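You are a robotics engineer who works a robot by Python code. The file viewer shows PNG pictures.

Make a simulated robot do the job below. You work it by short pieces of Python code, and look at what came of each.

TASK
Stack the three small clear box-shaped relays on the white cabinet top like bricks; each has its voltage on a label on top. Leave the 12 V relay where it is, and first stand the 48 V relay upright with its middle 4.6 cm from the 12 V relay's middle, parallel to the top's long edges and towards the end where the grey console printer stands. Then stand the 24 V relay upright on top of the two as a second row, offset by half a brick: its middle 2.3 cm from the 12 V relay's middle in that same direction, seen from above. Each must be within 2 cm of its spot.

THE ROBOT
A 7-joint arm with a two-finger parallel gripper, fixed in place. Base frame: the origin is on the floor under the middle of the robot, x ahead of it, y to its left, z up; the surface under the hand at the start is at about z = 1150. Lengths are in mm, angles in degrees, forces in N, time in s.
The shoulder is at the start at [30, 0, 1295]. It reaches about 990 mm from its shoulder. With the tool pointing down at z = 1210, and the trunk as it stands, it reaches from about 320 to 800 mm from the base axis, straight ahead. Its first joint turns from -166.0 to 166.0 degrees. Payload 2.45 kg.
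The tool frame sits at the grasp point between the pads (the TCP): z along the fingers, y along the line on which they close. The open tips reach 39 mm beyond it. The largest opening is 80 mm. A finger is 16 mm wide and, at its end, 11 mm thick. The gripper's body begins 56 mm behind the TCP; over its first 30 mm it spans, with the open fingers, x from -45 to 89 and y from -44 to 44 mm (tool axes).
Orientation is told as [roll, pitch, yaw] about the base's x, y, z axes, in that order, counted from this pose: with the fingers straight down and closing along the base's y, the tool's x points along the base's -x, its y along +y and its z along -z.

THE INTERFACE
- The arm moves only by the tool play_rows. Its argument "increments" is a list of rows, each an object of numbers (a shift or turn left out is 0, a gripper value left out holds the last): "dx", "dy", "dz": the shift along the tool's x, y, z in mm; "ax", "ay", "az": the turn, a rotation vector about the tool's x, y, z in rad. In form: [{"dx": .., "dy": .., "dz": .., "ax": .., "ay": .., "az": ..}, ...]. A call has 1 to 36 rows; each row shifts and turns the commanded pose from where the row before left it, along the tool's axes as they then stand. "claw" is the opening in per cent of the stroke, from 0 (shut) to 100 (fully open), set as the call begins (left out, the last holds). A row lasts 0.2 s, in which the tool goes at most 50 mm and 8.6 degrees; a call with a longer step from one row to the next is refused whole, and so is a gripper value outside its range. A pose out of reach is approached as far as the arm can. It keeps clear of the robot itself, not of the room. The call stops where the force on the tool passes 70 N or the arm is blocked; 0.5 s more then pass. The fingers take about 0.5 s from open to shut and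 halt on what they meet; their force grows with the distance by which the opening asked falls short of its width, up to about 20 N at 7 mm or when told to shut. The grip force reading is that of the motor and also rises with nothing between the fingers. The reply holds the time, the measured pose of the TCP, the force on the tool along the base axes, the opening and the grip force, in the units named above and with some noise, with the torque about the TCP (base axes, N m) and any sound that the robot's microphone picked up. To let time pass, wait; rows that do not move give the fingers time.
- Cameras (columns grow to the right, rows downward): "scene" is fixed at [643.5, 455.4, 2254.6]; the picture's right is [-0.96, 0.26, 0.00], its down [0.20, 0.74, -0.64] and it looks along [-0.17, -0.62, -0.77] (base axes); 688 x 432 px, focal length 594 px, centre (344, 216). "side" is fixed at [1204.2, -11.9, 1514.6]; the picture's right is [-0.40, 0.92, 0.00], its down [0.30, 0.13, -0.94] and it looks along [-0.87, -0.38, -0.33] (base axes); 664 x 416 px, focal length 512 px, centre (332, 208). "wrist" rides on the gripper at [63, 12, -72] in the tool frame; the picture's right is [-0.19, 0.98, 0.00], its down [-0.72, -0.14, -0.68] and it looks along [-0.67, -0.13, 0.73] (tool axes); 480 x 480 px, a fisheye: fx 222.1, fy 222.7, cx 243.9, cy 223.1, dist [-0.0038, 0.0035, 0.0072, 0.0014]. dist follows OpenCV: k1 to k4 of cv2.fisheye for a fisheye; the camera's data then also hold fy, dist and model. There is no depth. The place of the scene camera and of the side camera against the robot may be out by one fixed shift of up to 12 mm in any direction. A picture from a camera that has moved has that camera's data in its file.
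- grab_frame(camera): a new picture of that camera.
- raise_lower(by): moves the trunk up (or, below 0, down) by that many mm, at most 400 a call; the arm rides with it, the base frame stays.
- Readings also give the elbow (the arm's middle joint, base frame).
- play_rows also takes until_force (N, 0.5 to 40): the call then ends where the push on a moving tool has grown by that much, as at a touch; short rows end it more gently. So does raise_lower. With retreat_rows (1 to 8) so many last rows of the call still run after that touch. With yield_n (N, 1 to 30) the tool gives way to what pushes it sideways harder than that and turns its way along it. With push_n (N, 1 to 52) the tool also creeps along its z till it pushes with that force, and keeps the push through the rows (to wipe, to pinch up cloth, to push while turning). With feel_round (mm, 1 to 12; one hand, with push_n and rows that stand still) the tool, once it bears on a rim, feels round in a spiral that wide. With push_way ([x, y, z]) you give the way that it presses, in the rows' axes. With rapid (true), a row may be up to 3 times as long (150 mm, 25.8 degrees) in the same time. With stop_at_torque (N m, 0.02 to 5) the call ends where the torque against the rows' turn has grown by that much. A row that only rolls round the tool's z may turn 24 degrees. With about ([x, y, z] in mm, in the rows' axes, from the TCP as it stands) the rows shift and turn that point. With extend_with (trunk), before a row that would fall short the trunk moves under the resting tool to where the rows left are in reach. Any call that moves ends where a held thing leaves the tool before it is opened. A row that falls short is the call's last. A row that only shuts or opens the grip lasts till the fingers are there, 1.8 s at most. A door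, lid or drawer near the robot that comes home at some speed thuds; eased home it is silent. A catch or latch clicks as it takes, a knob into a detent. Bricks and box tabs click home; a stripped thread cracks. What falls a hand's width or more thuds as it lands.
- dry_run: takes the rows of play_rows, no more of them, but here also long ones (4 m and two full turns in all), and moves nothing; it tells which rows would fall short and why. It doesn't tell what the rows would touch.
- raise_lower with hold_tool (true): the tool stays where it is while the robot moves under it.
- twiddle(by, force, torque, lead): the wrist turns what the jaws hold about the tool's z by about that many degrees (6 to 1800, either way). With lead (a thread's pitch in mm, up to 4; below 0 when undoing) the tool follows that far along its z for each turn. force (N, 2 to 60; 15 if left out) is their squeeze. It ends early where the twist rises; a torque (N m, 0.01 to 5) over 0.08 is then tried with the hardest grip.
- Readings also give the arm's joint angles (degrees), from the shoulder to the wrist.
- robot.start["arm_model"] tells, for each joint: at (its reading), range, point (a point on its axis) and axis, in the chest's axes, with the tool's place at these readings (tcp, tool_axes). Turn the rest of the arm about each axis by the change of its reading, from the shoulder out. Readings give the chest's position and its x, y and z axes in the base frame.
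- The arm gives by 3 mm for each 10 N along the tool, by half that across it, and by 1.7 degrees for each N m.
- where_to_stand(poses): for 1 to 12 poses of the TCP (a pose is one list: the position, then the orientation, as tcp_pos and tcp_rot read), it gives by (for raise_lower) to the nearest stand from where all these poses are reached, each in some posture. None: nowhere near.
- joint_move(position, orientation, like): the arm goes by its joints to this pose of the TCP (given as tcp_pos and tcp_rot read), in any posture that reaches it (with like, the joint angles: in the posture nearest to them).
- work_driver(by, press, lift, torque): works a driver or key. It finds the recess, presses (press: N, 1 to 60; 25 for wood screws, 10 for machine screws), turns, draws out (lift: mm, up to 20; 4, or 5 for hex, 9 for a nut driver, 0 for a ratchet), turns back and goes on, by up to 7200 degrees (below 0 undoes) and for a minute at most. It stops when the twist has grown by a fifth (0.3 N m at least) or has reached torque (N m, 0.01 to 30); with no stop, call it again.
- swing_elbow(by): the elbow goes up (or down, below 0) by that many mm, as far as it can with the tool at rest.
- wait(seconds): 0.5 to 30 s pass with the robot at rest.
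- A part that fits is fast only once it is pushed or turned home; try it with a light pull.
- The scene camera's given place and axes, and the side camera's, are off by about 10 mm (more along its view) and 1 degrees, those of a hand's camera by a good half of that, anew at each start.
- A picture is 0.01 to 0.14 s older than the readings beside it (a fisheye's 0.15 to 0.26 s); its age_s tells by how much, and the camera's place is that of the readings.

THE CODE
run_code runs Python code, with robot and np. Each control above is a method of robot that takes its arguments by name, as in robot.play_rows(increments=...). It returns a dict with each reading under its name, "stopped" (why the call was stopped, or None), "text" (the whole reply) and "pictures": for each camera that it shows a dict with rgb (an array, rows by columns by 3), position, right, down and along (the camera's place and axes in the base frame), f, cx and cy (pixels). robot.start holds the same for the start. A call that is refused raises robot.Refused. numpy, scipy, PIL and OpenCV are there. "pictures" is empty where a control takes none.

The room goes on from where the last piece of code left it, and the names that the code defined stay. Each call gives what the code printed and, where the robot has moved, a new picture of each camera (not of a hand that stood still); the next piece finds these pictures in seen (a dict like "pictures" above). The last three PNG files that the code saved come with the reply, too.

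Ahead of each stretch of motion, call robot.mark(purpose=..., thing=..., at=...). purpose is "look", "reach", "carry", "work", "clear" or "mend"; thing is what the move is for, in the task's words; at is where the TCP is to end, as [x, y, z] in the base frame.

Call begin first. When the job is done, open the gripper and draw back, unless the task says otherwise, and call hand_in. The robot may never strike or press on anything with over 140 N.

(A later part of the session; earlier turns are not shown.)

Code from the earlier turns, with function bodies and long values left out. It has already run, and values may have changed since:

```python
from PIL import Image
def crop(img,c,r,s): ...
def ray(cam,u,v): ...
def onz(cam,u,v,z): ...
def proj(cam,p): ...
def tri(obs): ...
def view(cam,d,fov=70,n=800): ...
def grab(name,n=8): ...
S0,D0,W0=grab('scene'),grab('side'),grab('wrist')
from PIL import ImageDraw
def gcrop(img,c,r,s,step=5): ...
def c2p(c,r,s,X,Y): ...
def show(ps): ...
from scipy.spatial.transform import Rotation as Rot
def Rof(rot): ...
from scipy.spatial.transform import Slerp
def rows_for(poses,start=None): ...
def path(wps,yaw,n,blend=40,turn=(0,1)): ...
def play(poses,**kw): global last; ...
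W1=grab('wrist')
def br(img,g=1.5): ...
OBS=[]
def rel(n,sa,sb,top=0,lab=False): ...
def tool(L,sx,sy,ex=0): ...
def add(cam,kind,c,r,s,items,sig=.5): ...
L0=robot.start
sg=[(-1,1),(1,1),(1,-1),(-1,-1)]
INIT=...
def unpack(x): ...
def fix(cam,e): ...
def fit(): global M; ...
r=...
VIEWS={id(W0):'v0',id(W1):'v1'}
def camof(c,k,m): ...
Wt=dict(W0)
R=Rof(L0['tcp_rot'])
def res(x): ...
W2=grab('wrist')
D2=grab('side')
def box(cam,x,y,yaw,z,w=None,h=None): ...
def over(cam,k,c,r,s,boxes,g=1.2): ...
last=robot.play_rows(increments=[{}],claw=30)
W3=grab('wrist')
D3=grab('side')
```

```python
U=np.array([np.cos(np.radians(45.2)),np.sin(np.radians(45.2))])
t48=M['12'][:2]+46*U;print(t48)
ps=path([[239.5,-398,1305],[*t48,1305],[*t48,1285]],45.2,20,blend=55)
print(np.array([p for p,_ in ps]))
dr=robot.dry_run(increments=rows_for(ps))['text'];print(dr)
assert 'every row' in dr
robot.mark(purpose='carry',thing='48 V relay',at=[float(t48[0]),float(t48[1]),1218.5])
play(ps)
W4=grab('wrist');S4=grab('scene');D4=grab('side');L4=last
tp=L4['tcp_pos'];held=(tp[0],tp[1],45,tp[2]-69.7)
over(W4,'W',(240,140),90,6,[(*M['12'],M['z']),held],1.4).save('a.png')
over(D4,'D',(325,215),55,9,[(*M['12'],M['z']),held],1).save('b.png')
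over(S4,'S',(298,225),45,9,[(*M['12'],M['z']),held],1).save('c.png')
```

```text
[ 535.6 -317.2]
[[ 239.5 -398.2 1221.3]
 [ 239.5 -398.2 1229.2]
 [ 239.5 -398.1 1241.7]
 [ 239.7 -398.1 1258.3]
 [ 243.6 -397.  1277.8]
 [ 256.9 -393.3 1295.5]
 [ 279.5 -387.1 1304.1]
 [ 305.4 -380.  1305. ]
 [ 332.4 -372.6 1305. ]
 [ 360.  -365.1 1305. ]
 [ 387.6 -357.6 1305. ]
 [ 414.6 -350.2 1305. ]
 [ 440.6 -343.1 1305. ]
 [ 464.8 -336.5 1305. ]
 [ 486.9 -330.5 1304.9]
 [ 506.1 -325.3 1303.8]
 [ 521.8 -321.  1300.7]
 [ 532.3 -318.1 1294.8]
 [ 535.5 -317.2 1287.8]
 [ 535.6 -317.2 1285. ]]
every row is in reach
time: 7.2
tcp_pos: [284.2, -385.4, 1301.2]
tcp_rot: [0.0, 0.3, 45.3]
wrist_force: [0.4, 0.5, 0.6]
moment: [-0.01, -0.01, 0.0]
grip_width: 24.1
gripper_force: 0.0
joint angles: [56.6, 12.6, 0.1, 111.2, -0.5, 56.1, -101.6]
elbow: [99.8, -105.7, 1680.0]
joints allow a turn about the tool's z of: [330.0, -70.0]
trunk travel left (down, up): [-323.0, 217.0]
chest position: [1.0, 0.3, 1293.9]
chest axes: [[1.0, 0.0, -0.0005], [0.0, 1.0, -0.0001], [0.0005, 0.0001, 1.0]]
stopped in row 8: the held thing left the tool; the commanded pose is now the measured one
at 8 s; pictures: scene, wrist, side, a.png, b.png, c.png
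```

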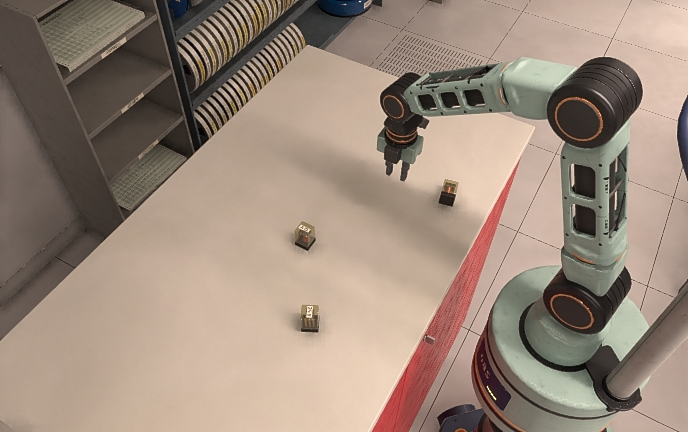

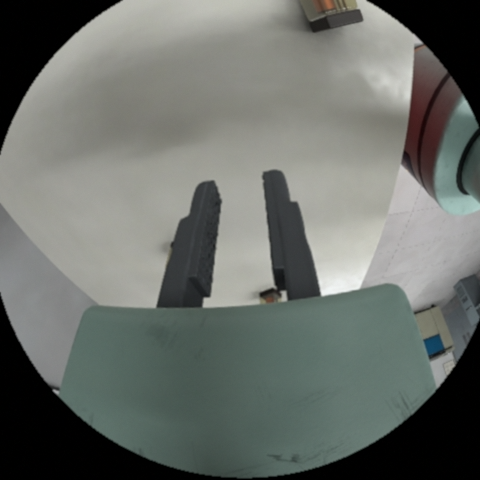

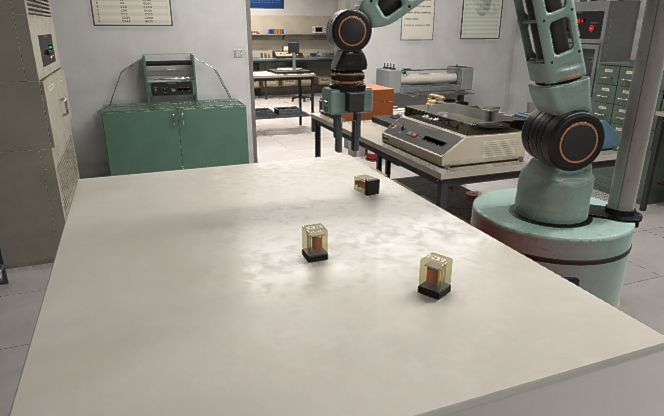

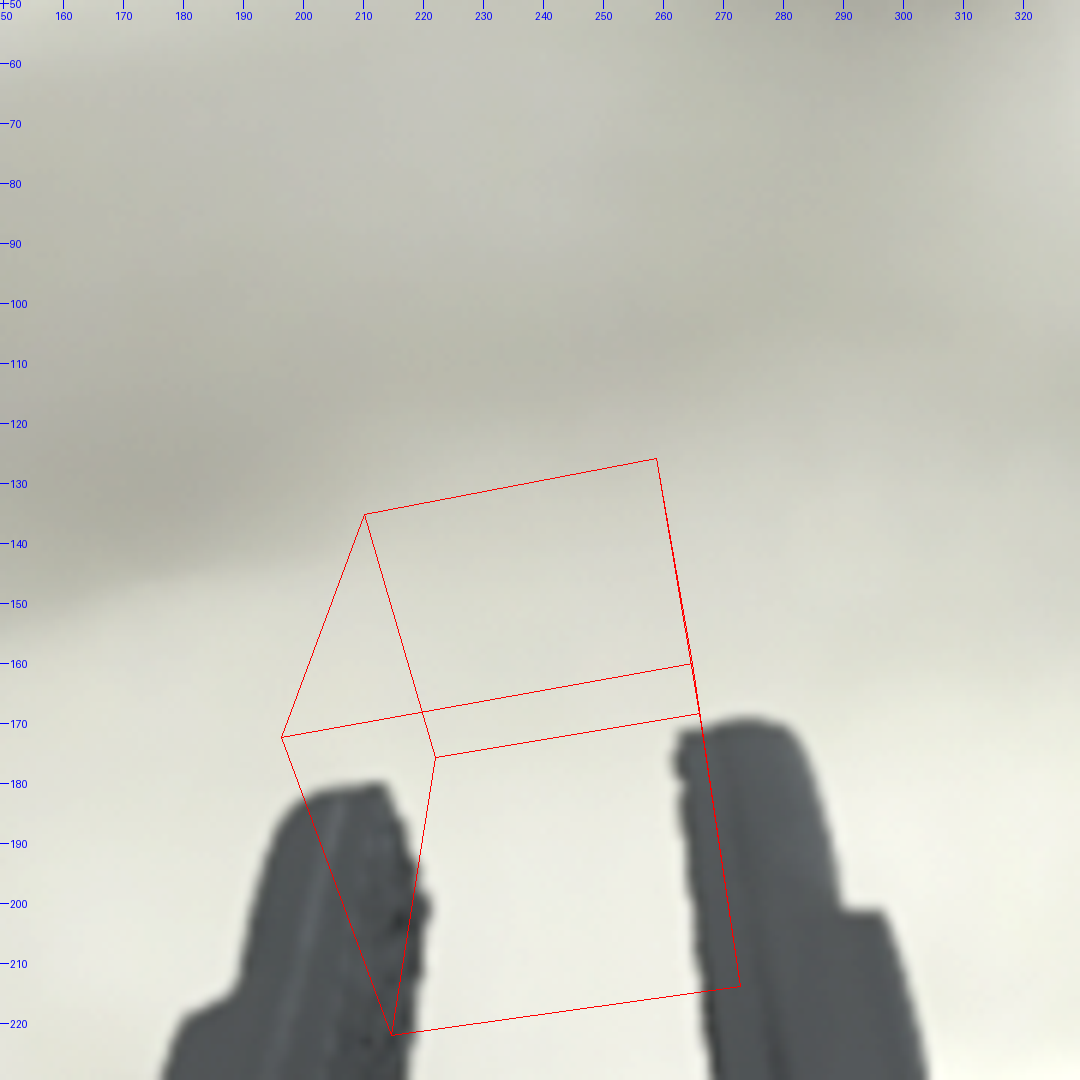

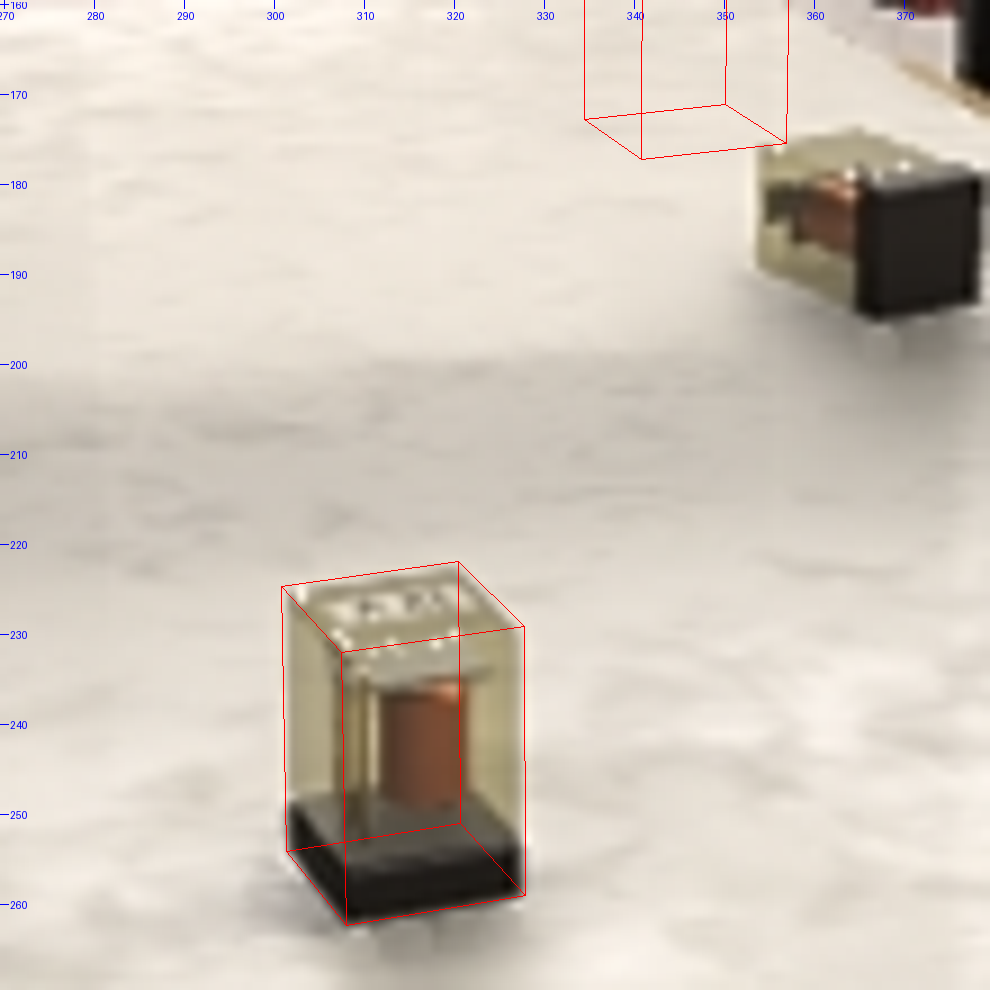

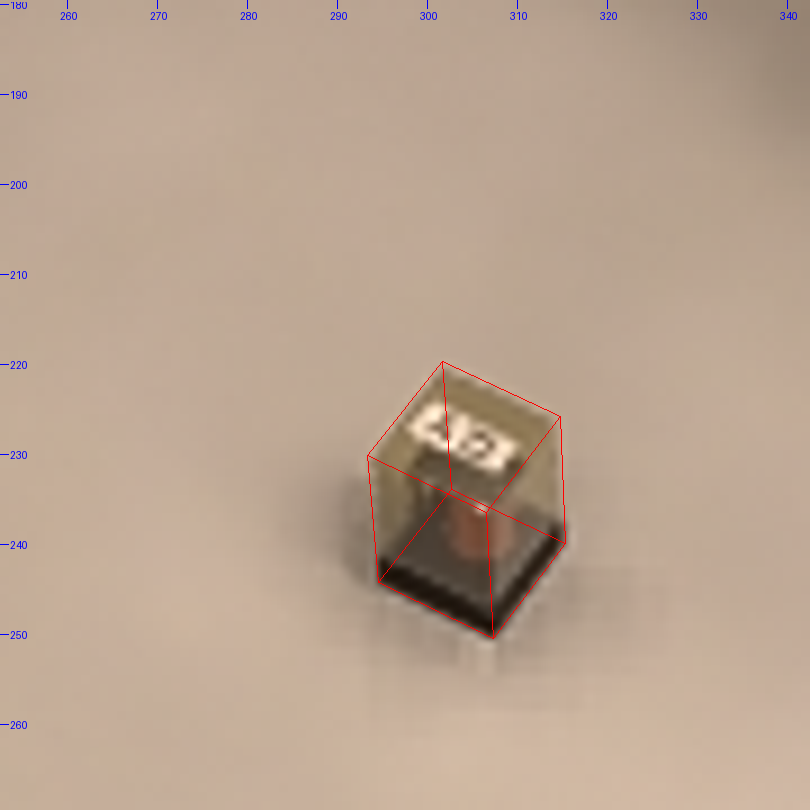

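```python
im=Image.new('RGB',(1500,600))
im.paste(gcrop(S4['rgb'],(449,193),25,12),(0,0))
im.paste(gcrop(D4['rgb'],(367,185),25,12),(600,0))
im.save('a.png')
gcrop(br(W4['rgb'],1.3),(331,40),40,10).save('b.png')
Wc=fix(Wt,M['W']);Rw=Rof(L0['tcp_rot']);ow=Rw.T@(Wc['position']-L0['tcp_pos'])
def ontool(uv,ax,val):
    d=Rw.T@ray(Wc,*uv);return ow+d*(val-ow[ax])/d[ax]
print('80',ontool((174.5,173.5),0,7.4),ontool((307.5,150.5),0,7.4))
print('36',ontool(c2p((245,185),90,5,245,422),0,7.4),ontool(c2p((245,185),90,5,592,360),0,7.4),ontool(c2p((245,185),90,5,672,815),0,7.4))
print('24',ontool(c2p((240,140),90,6,385,783),0,7.4),ontool(c2p((240,140),90,6,680,730),0,7.4))
```

```text
80 [  7.4 -41.7  39.4] [ 7.4 41.3 38.7]
36 [  7.4 -19.6  24.8] [ 7.4 19.1 25.2] [  7.4  18.7 -35.1]
24 [  7.4 -13.2  21.5] [ 7.4 13.4 21.9]
at 8 s; pictures: a.png, b.png
```

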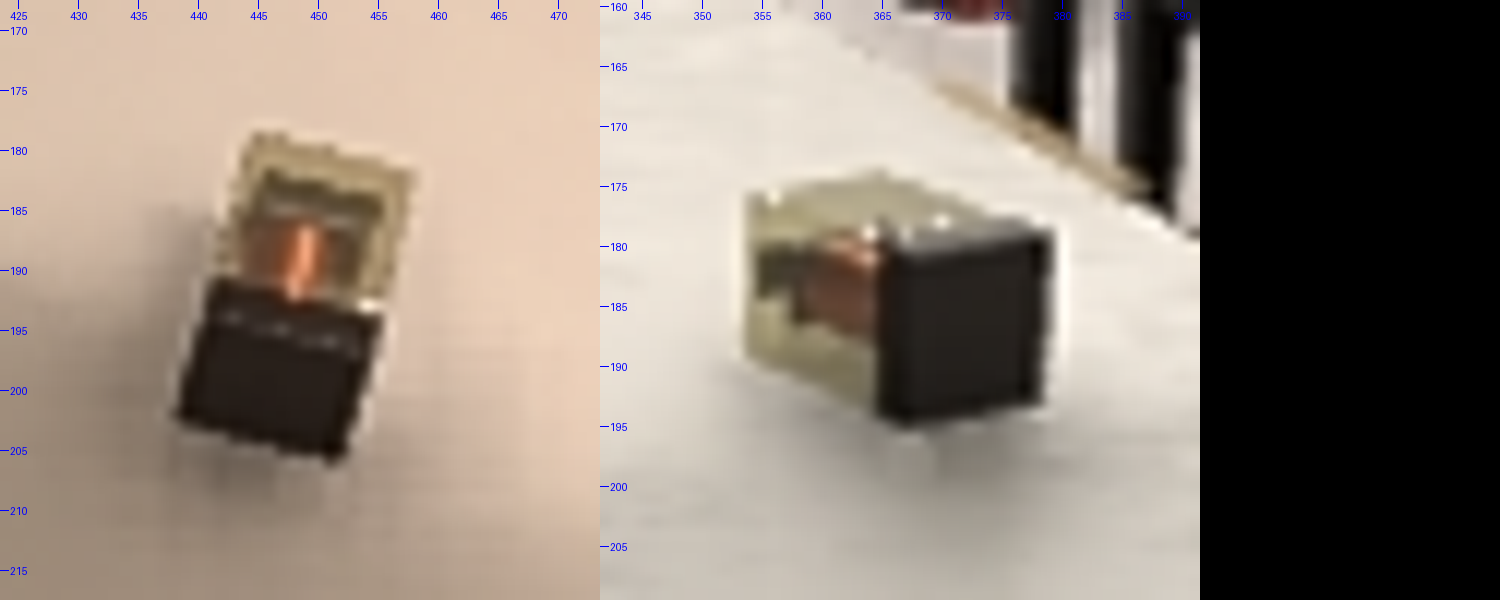

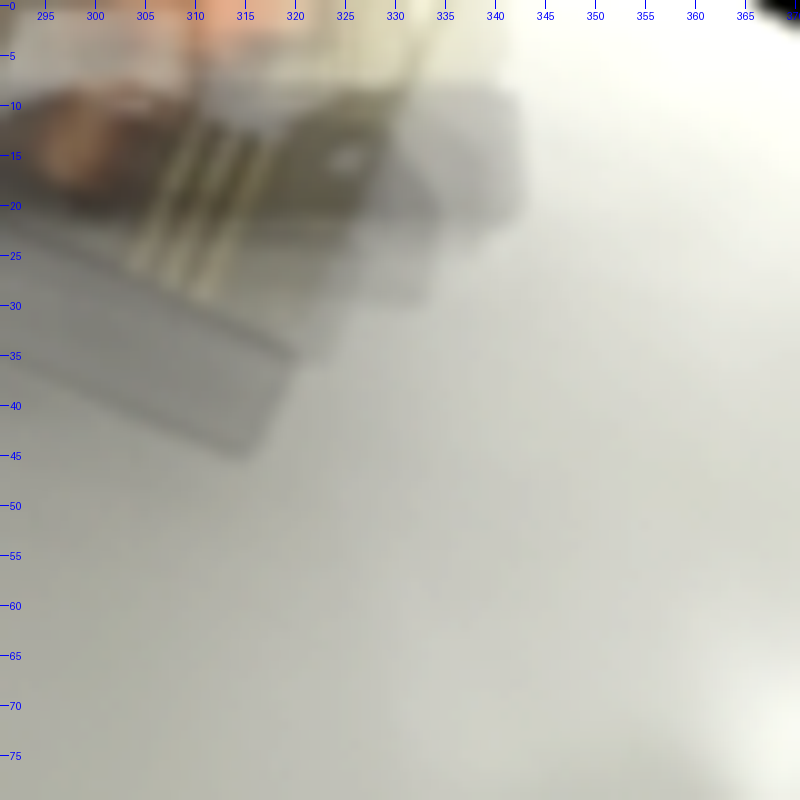

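```python
W4=grab('wrist');S4=grab('scene');D4=grab('side')
im=Image.new('RGB',(1200,600))
im.paste(gcrop(S4['rgb'],(449,193),25,12),(0,0))
im.paste(gcrop(D4['rgb'],(367,185),25,12),(600,0))
im.save('a.png')
gcrop(br(W4['rgb'],1.3),(331,40),40,10).save('b.png')
Sc,Dc=fix(S4,M['S']),fix(D4,M['D'])
show([onz(Sc,*c2p((449,193),25,12,*q),M['z']) for q in [(172,422),(343,464)]])
show([onz(Sc,*c2p((449,193),25,12,*q),M['z']+34.5) for q in [(250,130),(420,172),(375,352),(200,310),(250,130)]])
show([onz(Dc,*c2p((367,185),25,12,*q),M['z']) for q in [(143,355),(300,431),(445,407)]])
```

```text
[[ 162.8 -386.  1149. ]
 [ 133.1 -366.9 1149. ]]
  len 35.4 ang 147.3
[[ 134.6 -429.3 1183.5]
 [ 105.1 -409.9 1183.5]
 [ 132.  -366.8 1183.5]
 [ 161.9 -385.9 1183.5]
 [ 134.6 -429.3 1183.5]]
  len 35.3 ang 146.6
  len 50.7 ang 58.0
  len 35.5 ang -32.5
  len 51.3 ang -122.2
[[ 126.2 -430.2 1149. ]
 [ 158.9 -385.1 1149. ]
 [ 133.7 -364.8 1149. ]]
  len 55.7 ang 54.0
  len 32.4 ang 141.2
at 8 s; pictures: a.png, b.png
```

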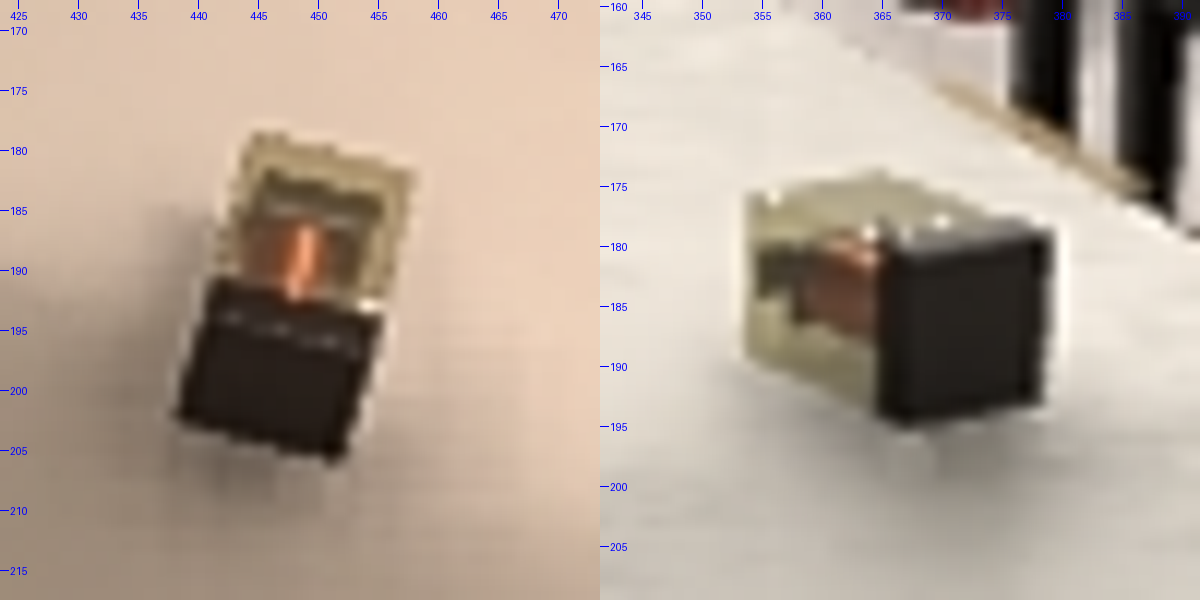

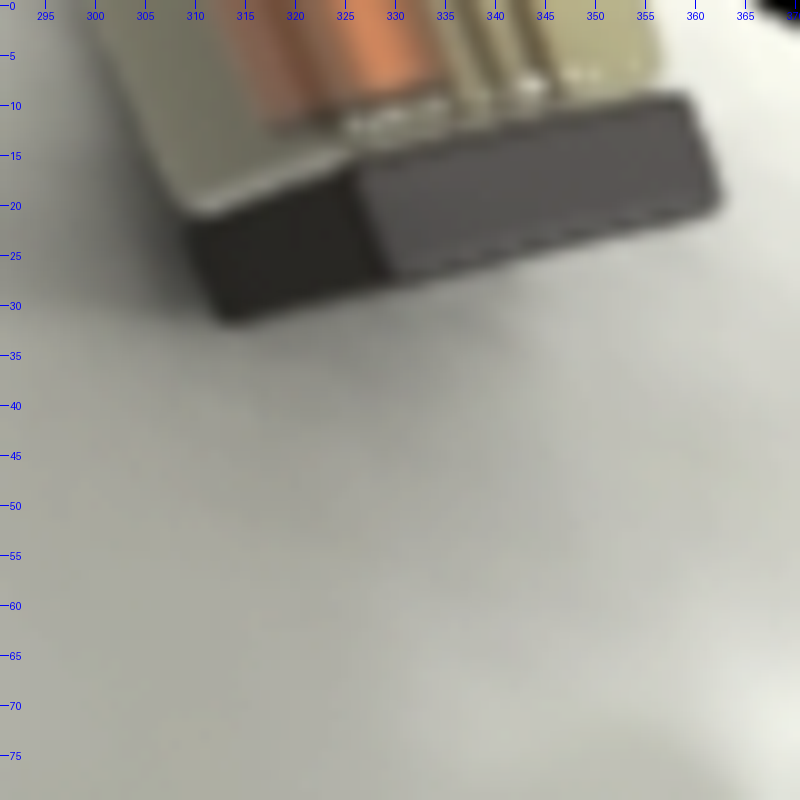

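```python
def path(wps,rot,n,blend=40,turn=(0,1),start=None):
    if np.isscalar(rot): rot=[0,0,rot]
    p0,Rs=start if start else (np.array(last['tcp_pos'],float),Rof(last['tcp_rot']))
    pts=[p0]+[np.array(w,float) for w in wps];dense=[pts[0]]
    for i in range(1,len(pts)-1):
        a,b,c=pts[i-1:i+2];la,lc=np.linalg.norm(b-a),np.linalg.norm(c-b)
        s=b+(a-b)/la*min(blend,la*(.6 if i==1 else .5));e=b+(c-b)/lc*min(blend,lc*(.9 if i==len(pts)-2 else .5))
        dense+=[(1-t)**2*s+2*t*(1-t)*b+t*t*e for t in np.linspace(0,1,15)]
    dense.append(pts[-1]);dense=np.array(dense)
    L=np.r_[0,np.cumsum(np.linalg.norm(np.diff(dense,axis=0),axis=1)+1e-9)]
    sl=Slerp([0,1],Rot.from_matrix([Rs,Rof(rot)]));out=[]
    for t in np.arange(1,n+1)/n:
        u=t*t*(3-2*t);w=np.clip((t-turn[0])/(turn[1]-turn[0]),0,1);w=w*w*(3-2*w)
        out.append((np.array([np.interp(u*L[-1],L,dense[:,k]) for k in range(3)]),sl(w).as_matrix()))
    return out
Wc4=fix(W4,M['W'])
print(onz(Wc4,*c2p((331,40),40,10,220,330),M['z']),onz(Wc4,*c2p((331,40),40,10,398,292),M['z']+35),onz(Wc4,*c2p((331,40),40,10,730,210),M['z']+35))
rotg=[0,-38,57.5];Rg=Rof(rotg);G=np.array([127.1,-407.9,1181.5]);pre=G-70*Rg[:,2];print(pre,Rg[:,2]*100)
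pA=path([pre+[0,0,35],pre],rotg,14,blend=60)
print(robot.dry_run(increments=rows_for(pA))['text'])
rotp=[0,52,45.2];Rp=Rof(rotp);Pp=np.array([*(t48+15*U),1187])
pB=path([G+[0,0,110],Pp+[0,0,110],Pp+[0,0,70]],rotp,16,blend=55,turn=(.15,.9),start=(G,Rg))
print(robot.dry_run(increments=rows_for(pA+[(G,Rg)]+pB+[(Pp,Rp)]))['text'])
```

```text
[ 165.2 -384.  1149. ] [ 160.8 -380.6 1184. ] [ 132.5 -364.5 1184. ]
[ 103.9 -444.2 1236.7] [ 33.1  51.9 -78.8]
every row is in reach
every row is in reach
at 8 s; pictures: scene, wrist, side
```

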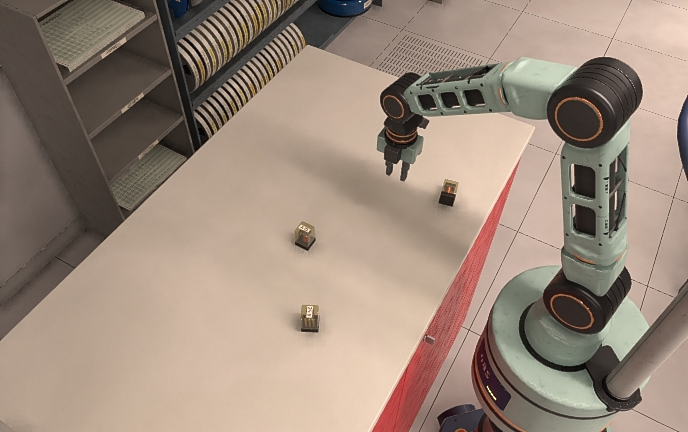

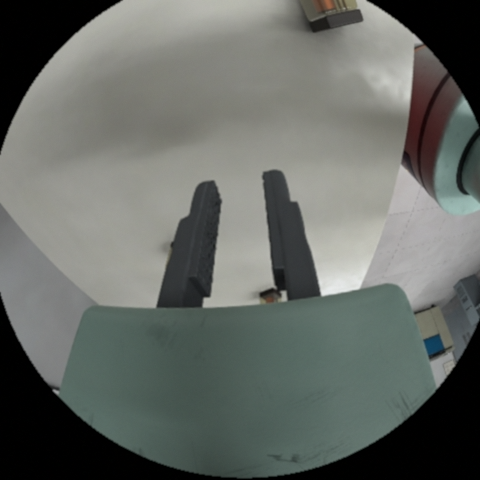

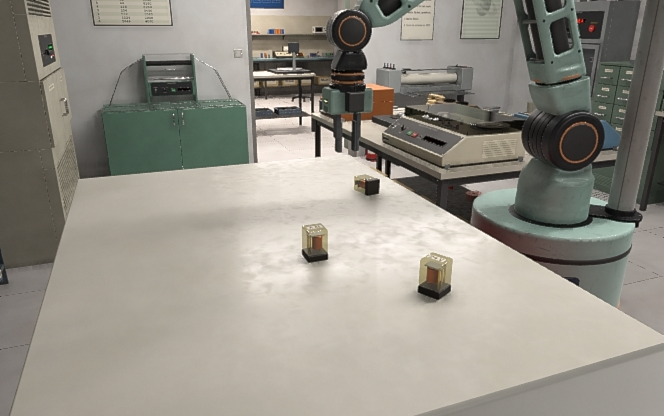

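```python
robot.mark(purpose='mend',thing='48 V relay',at=G.tolist())
play(pA,claw=65)
import time
def grabs():
    robot.grab_frame(camera='wrist');return grab('scene'),grab('side'),grab('wrist')
S5,D5,W5=grabs();L5=last
def lbox(cam,x,y,yaw,z):
    w,h=M['w'],M['h'];c,s=np.cos(np.radians(yaw)),np.sin(np.radians(yaw))
    q=[[x+c*a*h/2-s*b*w/2,y+s*a*h/2+c*b*w/2,z+t*w] for t in(0,1) for a,b in sg]
    p=proj(cam,np.array(q));return [(p[i],p[j]) for i,j in[(0,1),(1,2),(2,3),(3,0),(4,5),(5,6),(6,7),(7,4),(0,4),(1,5),(2,6),(3,7)]]
def over(cam,k,c,r,s,boxes,g=1.2,fn=box):
    im=gcrop(br(cam['rgb'],g),c,r,s,10);d=ImageDraw.Draw(im);cc=camof(cam,k,M)
    for b in boxes:
        for e in fn(cc,*b): d.line([((p[0]-c[0]+r+.5)*s,(p[1]-c[1]+r+.5)*s) for p in e],fill='red')
    return im
ly=(133.4,-398,57.5,M['z'])
over(W5,'W',(245,150),70,8,[ly],1.3,lbox).save('a.png')
over(D5,'D',(345,150),60,8,[ly],1,lbox).save('b.png')
```

```text
time: 10.7
tcp_pos: [102.8, -444.9, 1239.0]
tcp_rot: [0.0, -37.9, 57.8]
wrist_force: [0.4, -1.2, 0.1]
moment: [-0.02, -0.02, -0.02]
grip_width: 52.0
gripper_force: 0.0
joint angles: [87.3, 31.4, -2.8, 100.6, 20.8, 82.1, -157.1]
elbow: [38.6, -245.3, 1619.0]
joints allow a turn about the tool's z of: [360.0, -20.0]
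trunk travel left (down, up): [-323.0, 217.0]
chest position: [0.7, -0.0, 1293.9]
chest axes: [[1.0, 0.0, -0.0002], [0.0, 1.0, 0.0001], [0.0002, -0.0001, 1.0]]
at 11 s; pictures: scene, wrist, side, a.png, b.png
```

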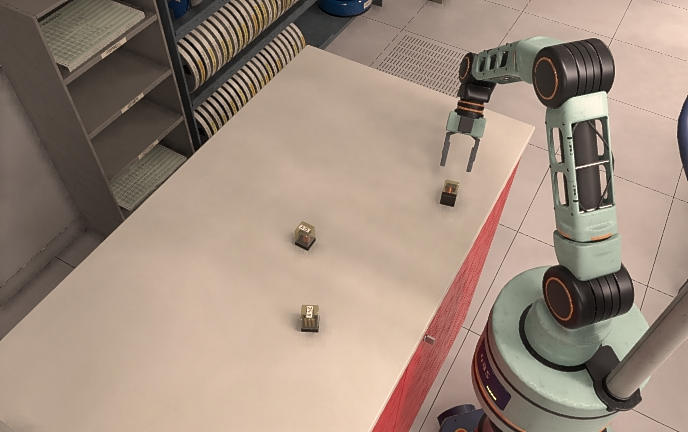

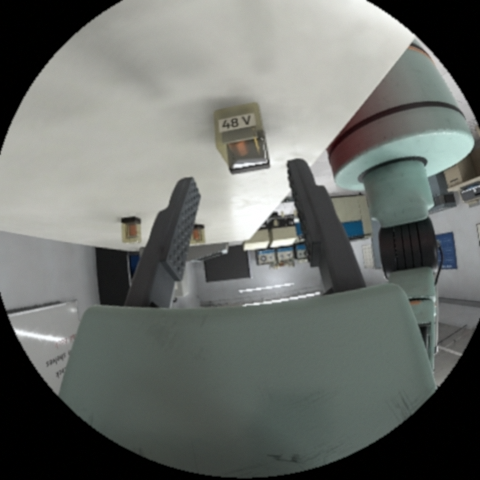

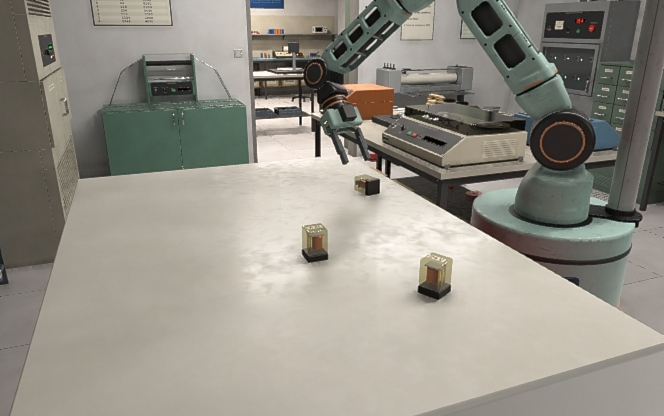

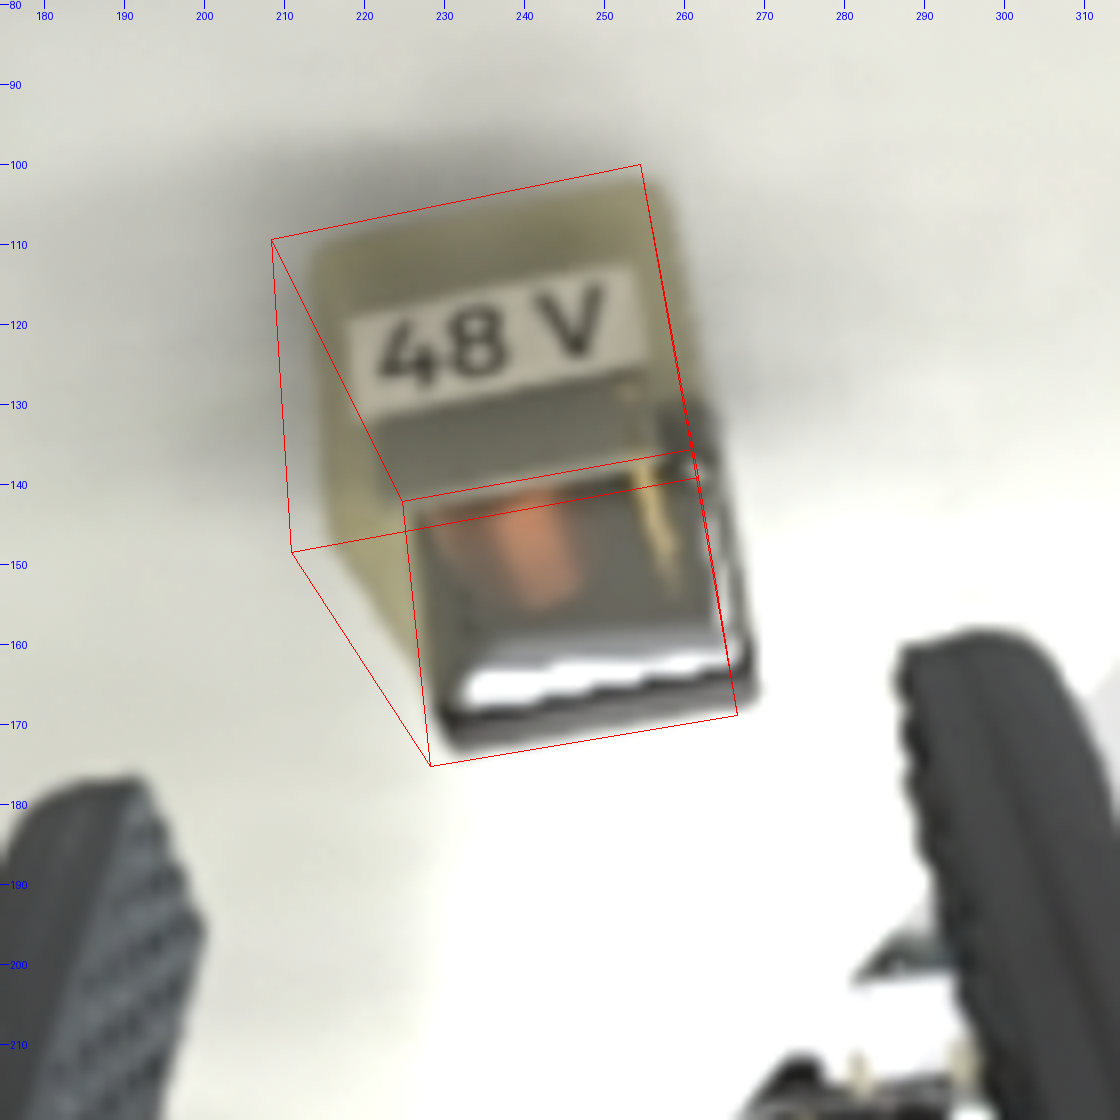

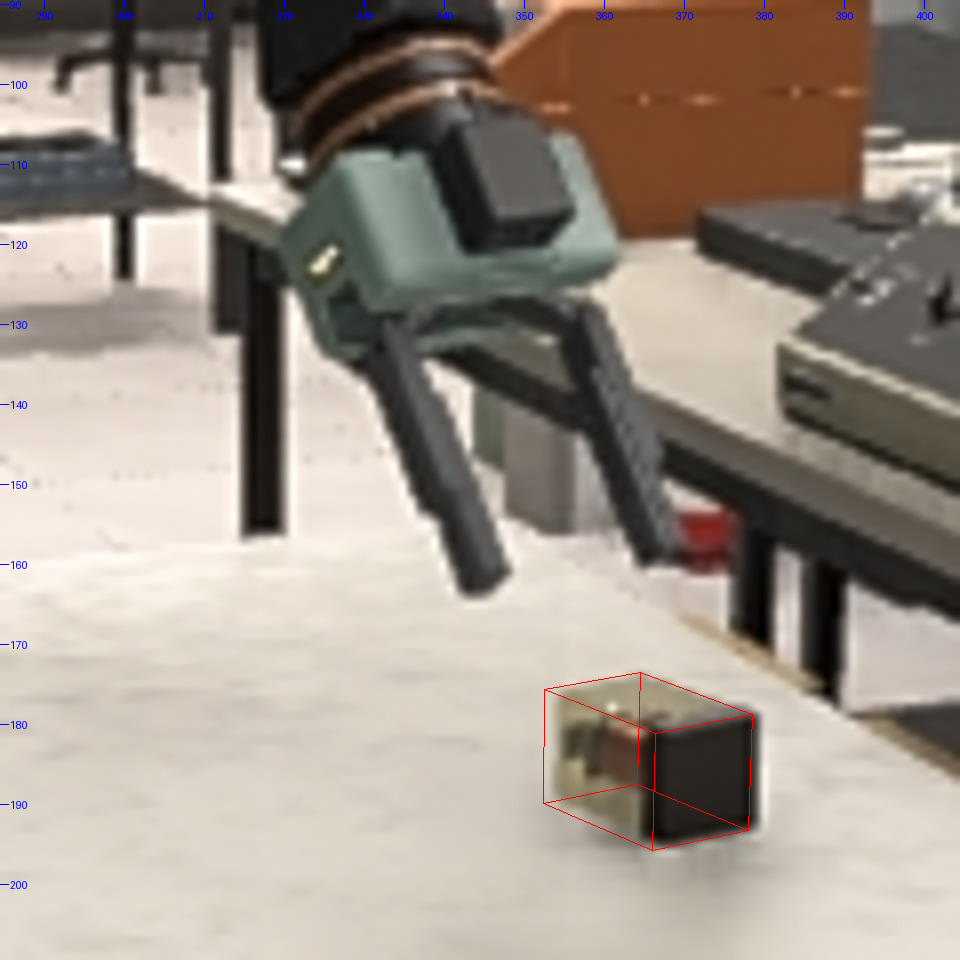

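```python
print('52',ontool(c2p((245,150),70,8,140,773),0,7.4),ontool(c2p((245,150),70,8,900,645),0,7.4))
def lie(sa,sb,t,lab=False):
    def f(m):
        x,y,yaw=m['ly'];c,s=np.cos(np.radians(yaw)),np.sin(np.radians(yaw))
        a=sa*m['h']/2;b=sb*(m['lb'] if lab else m['w']/2);z=m['z']+m['w']/2+t*(m['la'] if lab else m['w']/2)
        return np.array([x+c*a-s*b,y+s*a+c*b,z])
    return f
INIT['ly']=[133,-398,57.5]
for n,c in(('v2',W2),('v4',W4),('v5',W5)): VIEWS[id(c)]=n;INIT[n]=[0]*6
add(W5,'W',(245,150),70,8,[(lie(-1,-1,-1,1),(345,320)),(lie(-1,1,-1,1),(633,263)),(lie(-1,1,1,1),(652,365)),(lie(-1,-1,1,1),(355,423)),(lie(1,-1,1),(450,756)),(lie(1,1,1),(762,705))])
add(W2,'W',(245,185),90,6,[(rel('48',-1,1,1,1),(662,540)),(rel('48',1,1,1,1),(680,645)),(rel('48',1,-1,1,1),(393,689)),(rel('48',-1,-1,1,1),(362,586)),(rel('48',-1,-1),(353,241)),(rel('48',-1,1),(646,188))])
add(S4,'S',(449,193),25,12,[(lie(1,-1,-1),(172,422)),(lie(1,1,-1),(343,464))])
add(D4,'D',(367,185),25,12,[(lie(1,-1,-1),(300,431)),(lie(1,1,-1),(445,407)),(lie(1,1,1),(455,228))])
add(W4,'W',(331,40),40,10,[(lie(1,-1,-1),(220,330)),(lie(1,-1,1),(398,292)),(lie(1,1,1),(730,210))],1)
fit()
Image.fromarray(view(W5,[0.7,0.7,0],50,1000)).save('a.png')
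```

```text
52 [  7.4 -27.7  30.8] [ 7.4 27.5 30.1]
48 [ 240.  -396.3   44.5] +- [0.8 0.7 0.5]
12 [ 505.2 -349.8   45.1] +- [1.9 1.5 1. ]
24 [ 542.6 -138.9   73.6] +- [2.5 2.4 1.2]
z 1149.0 +- 1.0
h 53.8 +- 0.5
w 34.8 +- 0.3
la 5.8 +- 0.1
lb 13.1 +- 0.1
fx 7.5 +- 0.4
fy 41.2 +- 0.5
S [ 2.3 -0.5 -7.8 -0.9  0.4 -0.4] +- [6.8 7.6 8.9 0.3 0.3 0.3]
D [ 3.7  3.7 -6.2 -0.3 -0.4 -0.1] +- [5.4 2.5 7.  0.1 0.3 0.2]
W [ 2.9  1.3 -7.9 -0.7 -0.3 -0.1] +- [0.7 0.7 1.3 0.2 0.3 0.2]
v0 [-0.3 -0.6 -0.4  0.1  0.1 -0.2] +- [0.7 1.  0.8 0.2 0.2 0.2]
v1 [-0.   2.7  0.  -0.1 -0.4  0.7] +- [0.7 1.  0.7 0.2 0.2 0.3]
ly [ 133.7 -396.3   57.9] +- [1.1 1.  0.5]
v2 [ 0.5 -0.7  0.5 -0.   0.  -0. ] +- [0.6 0.9 0.8 0.1 0.1 0.1]
v4 [-0.  -0.3 -0.3  0.1  0.   0. ] +- [0.7 0.8 0.8 0.2 0.1 0.1]
v5 [-1.   0.9  0.  -0.1 -0.1 -0. ] +- [1.  1.  0.8 0.2 0.2 0.1]
rms 0.7851679401958869 max 4.921130580284462 92
at 11 s; pictures: a.png
```

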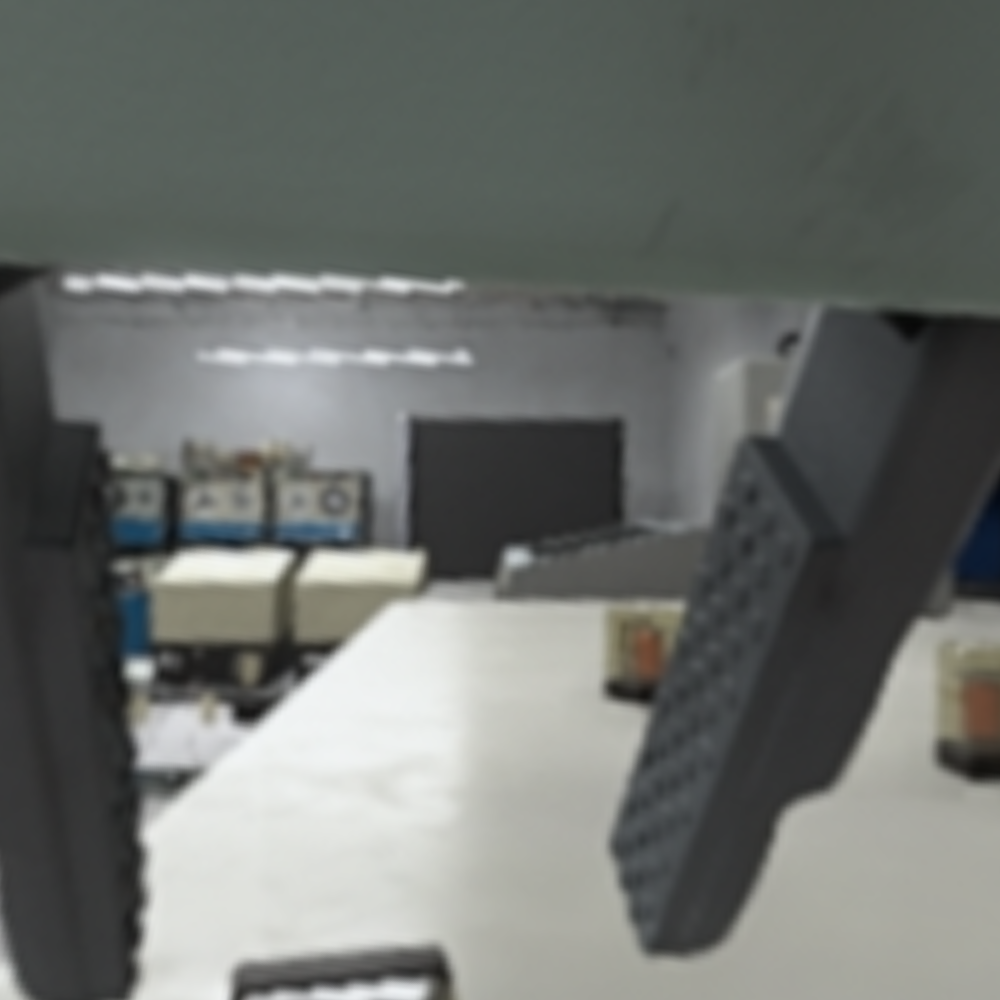

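```python
rotg=[0,-38,57.9];G=np.array([127.3,-406.2,1181.3])
play(path([G],rotg,8),until_force=6)
S6,D6,W6=grabs();L6=last
ly=(*M['ly'],M['z'])
over(W6,'W',(245,200),90,6,[ly],1.3,lbox).save('a.png')
over(D6,'D',(355,165),50,9,[ly],1,lbox).save('b.png')
```

```text
time: 14.2
tcp_pos: [127.0, -405.0, 1178.5]
tcp_rot: [0.0, -37.9, 57.8]
wrist_force: [-0.4, -0.1, 0.6]
moment: [0.01, 0.02, 0.0]
grip_width: 52.0
gripper_force: 0.0
joint angles: [85.6, 32.9, -1.4, 109.7, 22.9, 71.3, -158.7]
elbow: [49.1, -253.0, 1612.8]
joints allow a turn about the tool's z of: [360.0, -100.0]
trunk travel left (down, up): [-323.0, 217.0]
chest position: [0.7, -0.0, 1293.9]
chest axes: [[1.0, 0.0, -0.0002], [0.0, 1.0, 0.0002], [0.0002, -0.0002, 1.0]]
at 14 s; pictures: scene, wrist, side, a.png, b.png
```

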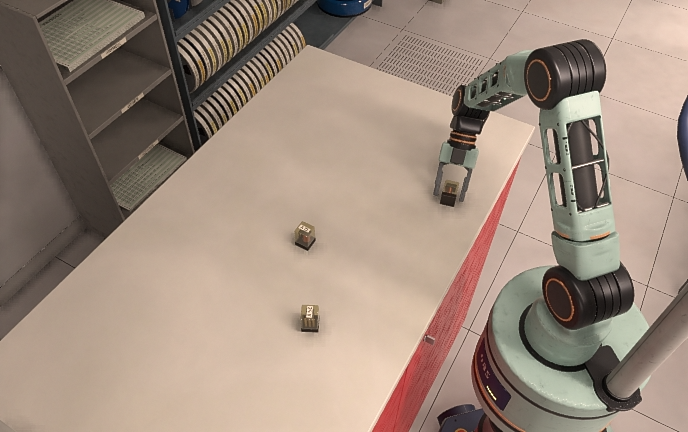

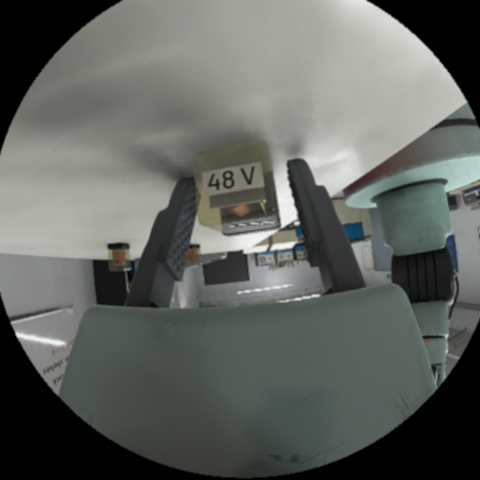

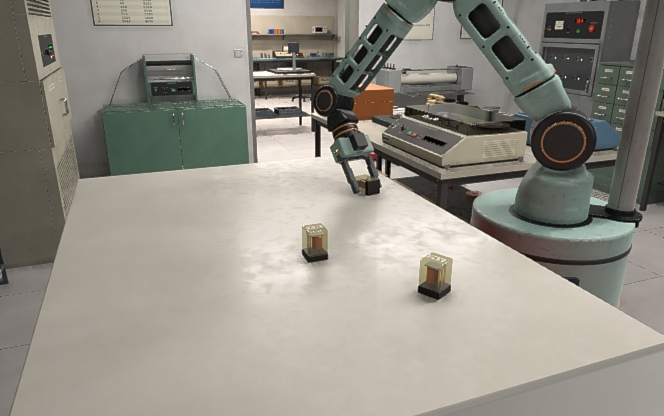

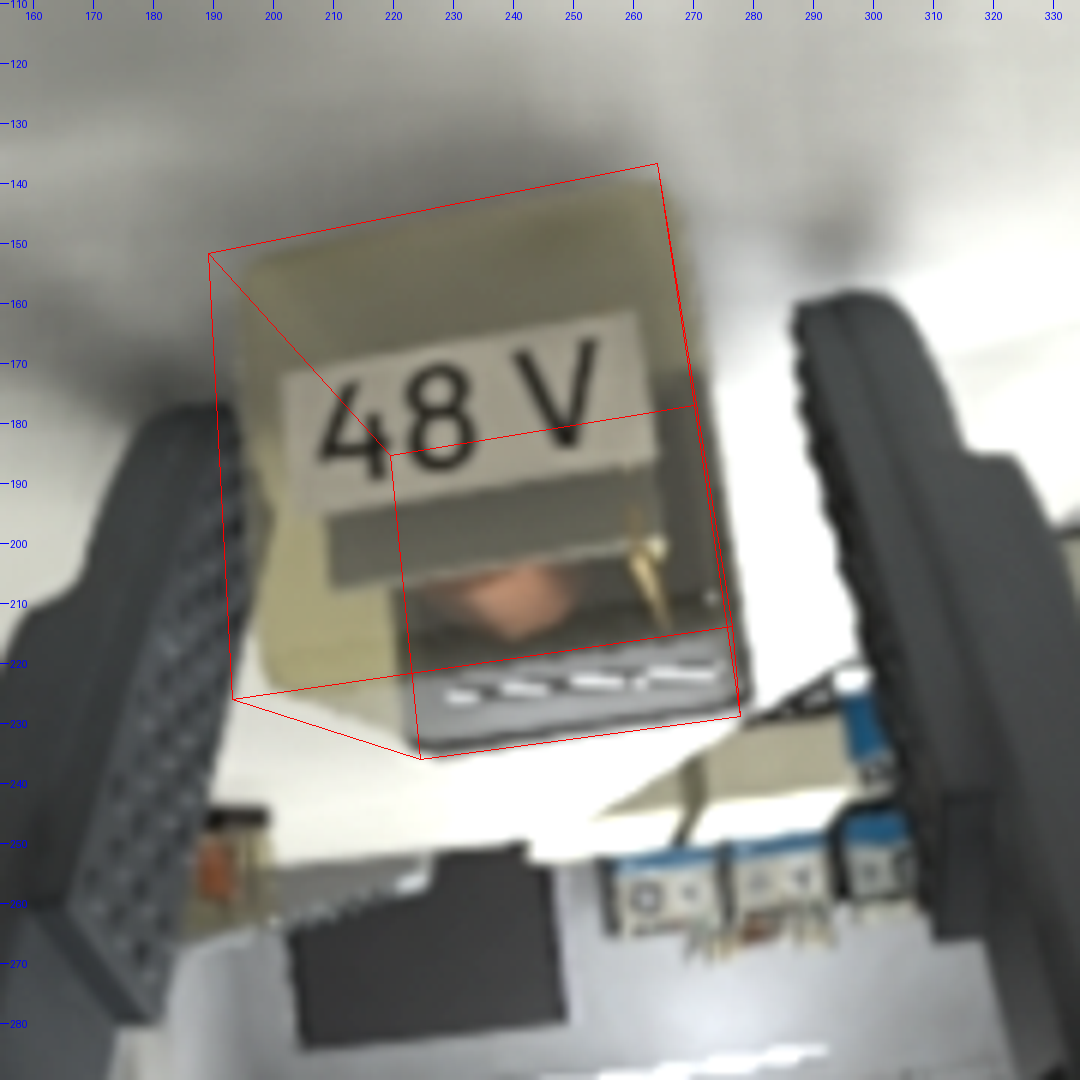

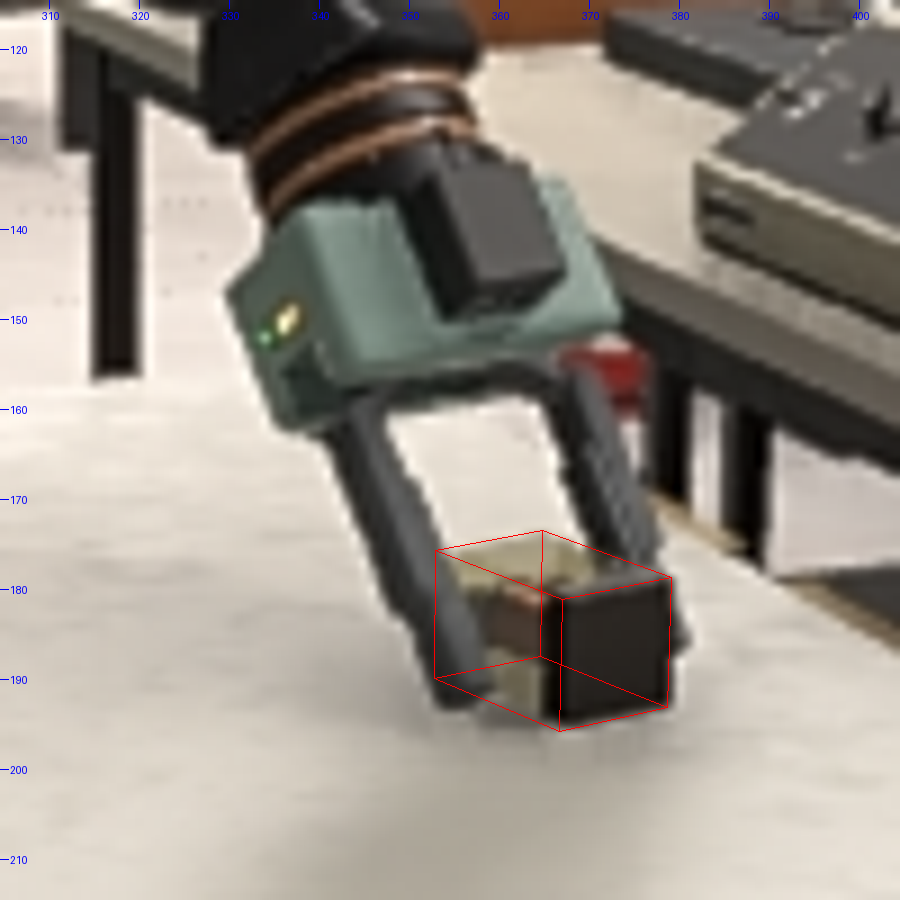

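```python
last=robot.play_rows(increments=[{}],claw=30);print(last['text'])
S7,D7,W7=grabs();L7=last
p7=np.array(L7['tcp_pos'])
play(path([p7+[0,0,15]],L7['tcp_rot'],3))
S8,D8,W8=grabs();L8=last
im=Image.new('RGB',(1440,720))
im.paste(gcrop(br(W7['rgb'],1.3),(240,195),60,6,10),(0,0));im.paste(gcrop(br(W8['rgb'],1.3),(240,195),60,6,10),(720,0));im.save('a.png')
```

```text
time: 15.0
tcp_pos: [126.3, -405.6, 1179.0]
tcp_rot: [0.1, -37.9, 57.6]
wrist_force: [-0.4, -0.5, -0.4]
mean force: [0.07, -0.07, 0.13]
moment: [0.0, 0.04, 0.03]
grip_width: 36.0
gripper_force: 20.3
joint angles: [85.5, 32.9, -1.3, 109.9, 22.9, 71.2, -158.6]
elbow: [49.1, -253.0, 1612.8]
joints allow a turn about the tool's z of: [360.0, -100.0]
trunk travel left (down, up): [-323.0, 217.0]
chest position: [0.7, -0.0, 1293.9]
chest axes: [[1.0, 0.0, -0.0002], [0.0, 1.0, 0.0001], [0.0002, -0.0001, 1.0]]
time: 16.0
tcp_pos: [127.6, -405.4, 1195.3]
tcp_rot: [0.1, -37.9, 57.6]
wrist_force: [-0.3, 0.3, -0.4]
moment: [0.01, 0.03, 0.0]
grip_width: 36.0
gripper_force: 19.6
joint angles: [85.5, 31.2, -1.4, 109.6, 22.6, 73.0, -157.9]
elbow: [47.0, -241.3, 1620.5]
joints allow a turn about the tool's z of: [360.0, -100.0]
trunk travel left (down, up): [-323.0, 217.0]
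chest position: [0.6, 0.1, 1293.9]
chest axes: [[1.0, 0.0, -0.0002], [0.0, 1.0, 0.0], [0.0002, 0.0, 1.0]]
at 16 s; pictures: scene, wrist, side, a.png
```

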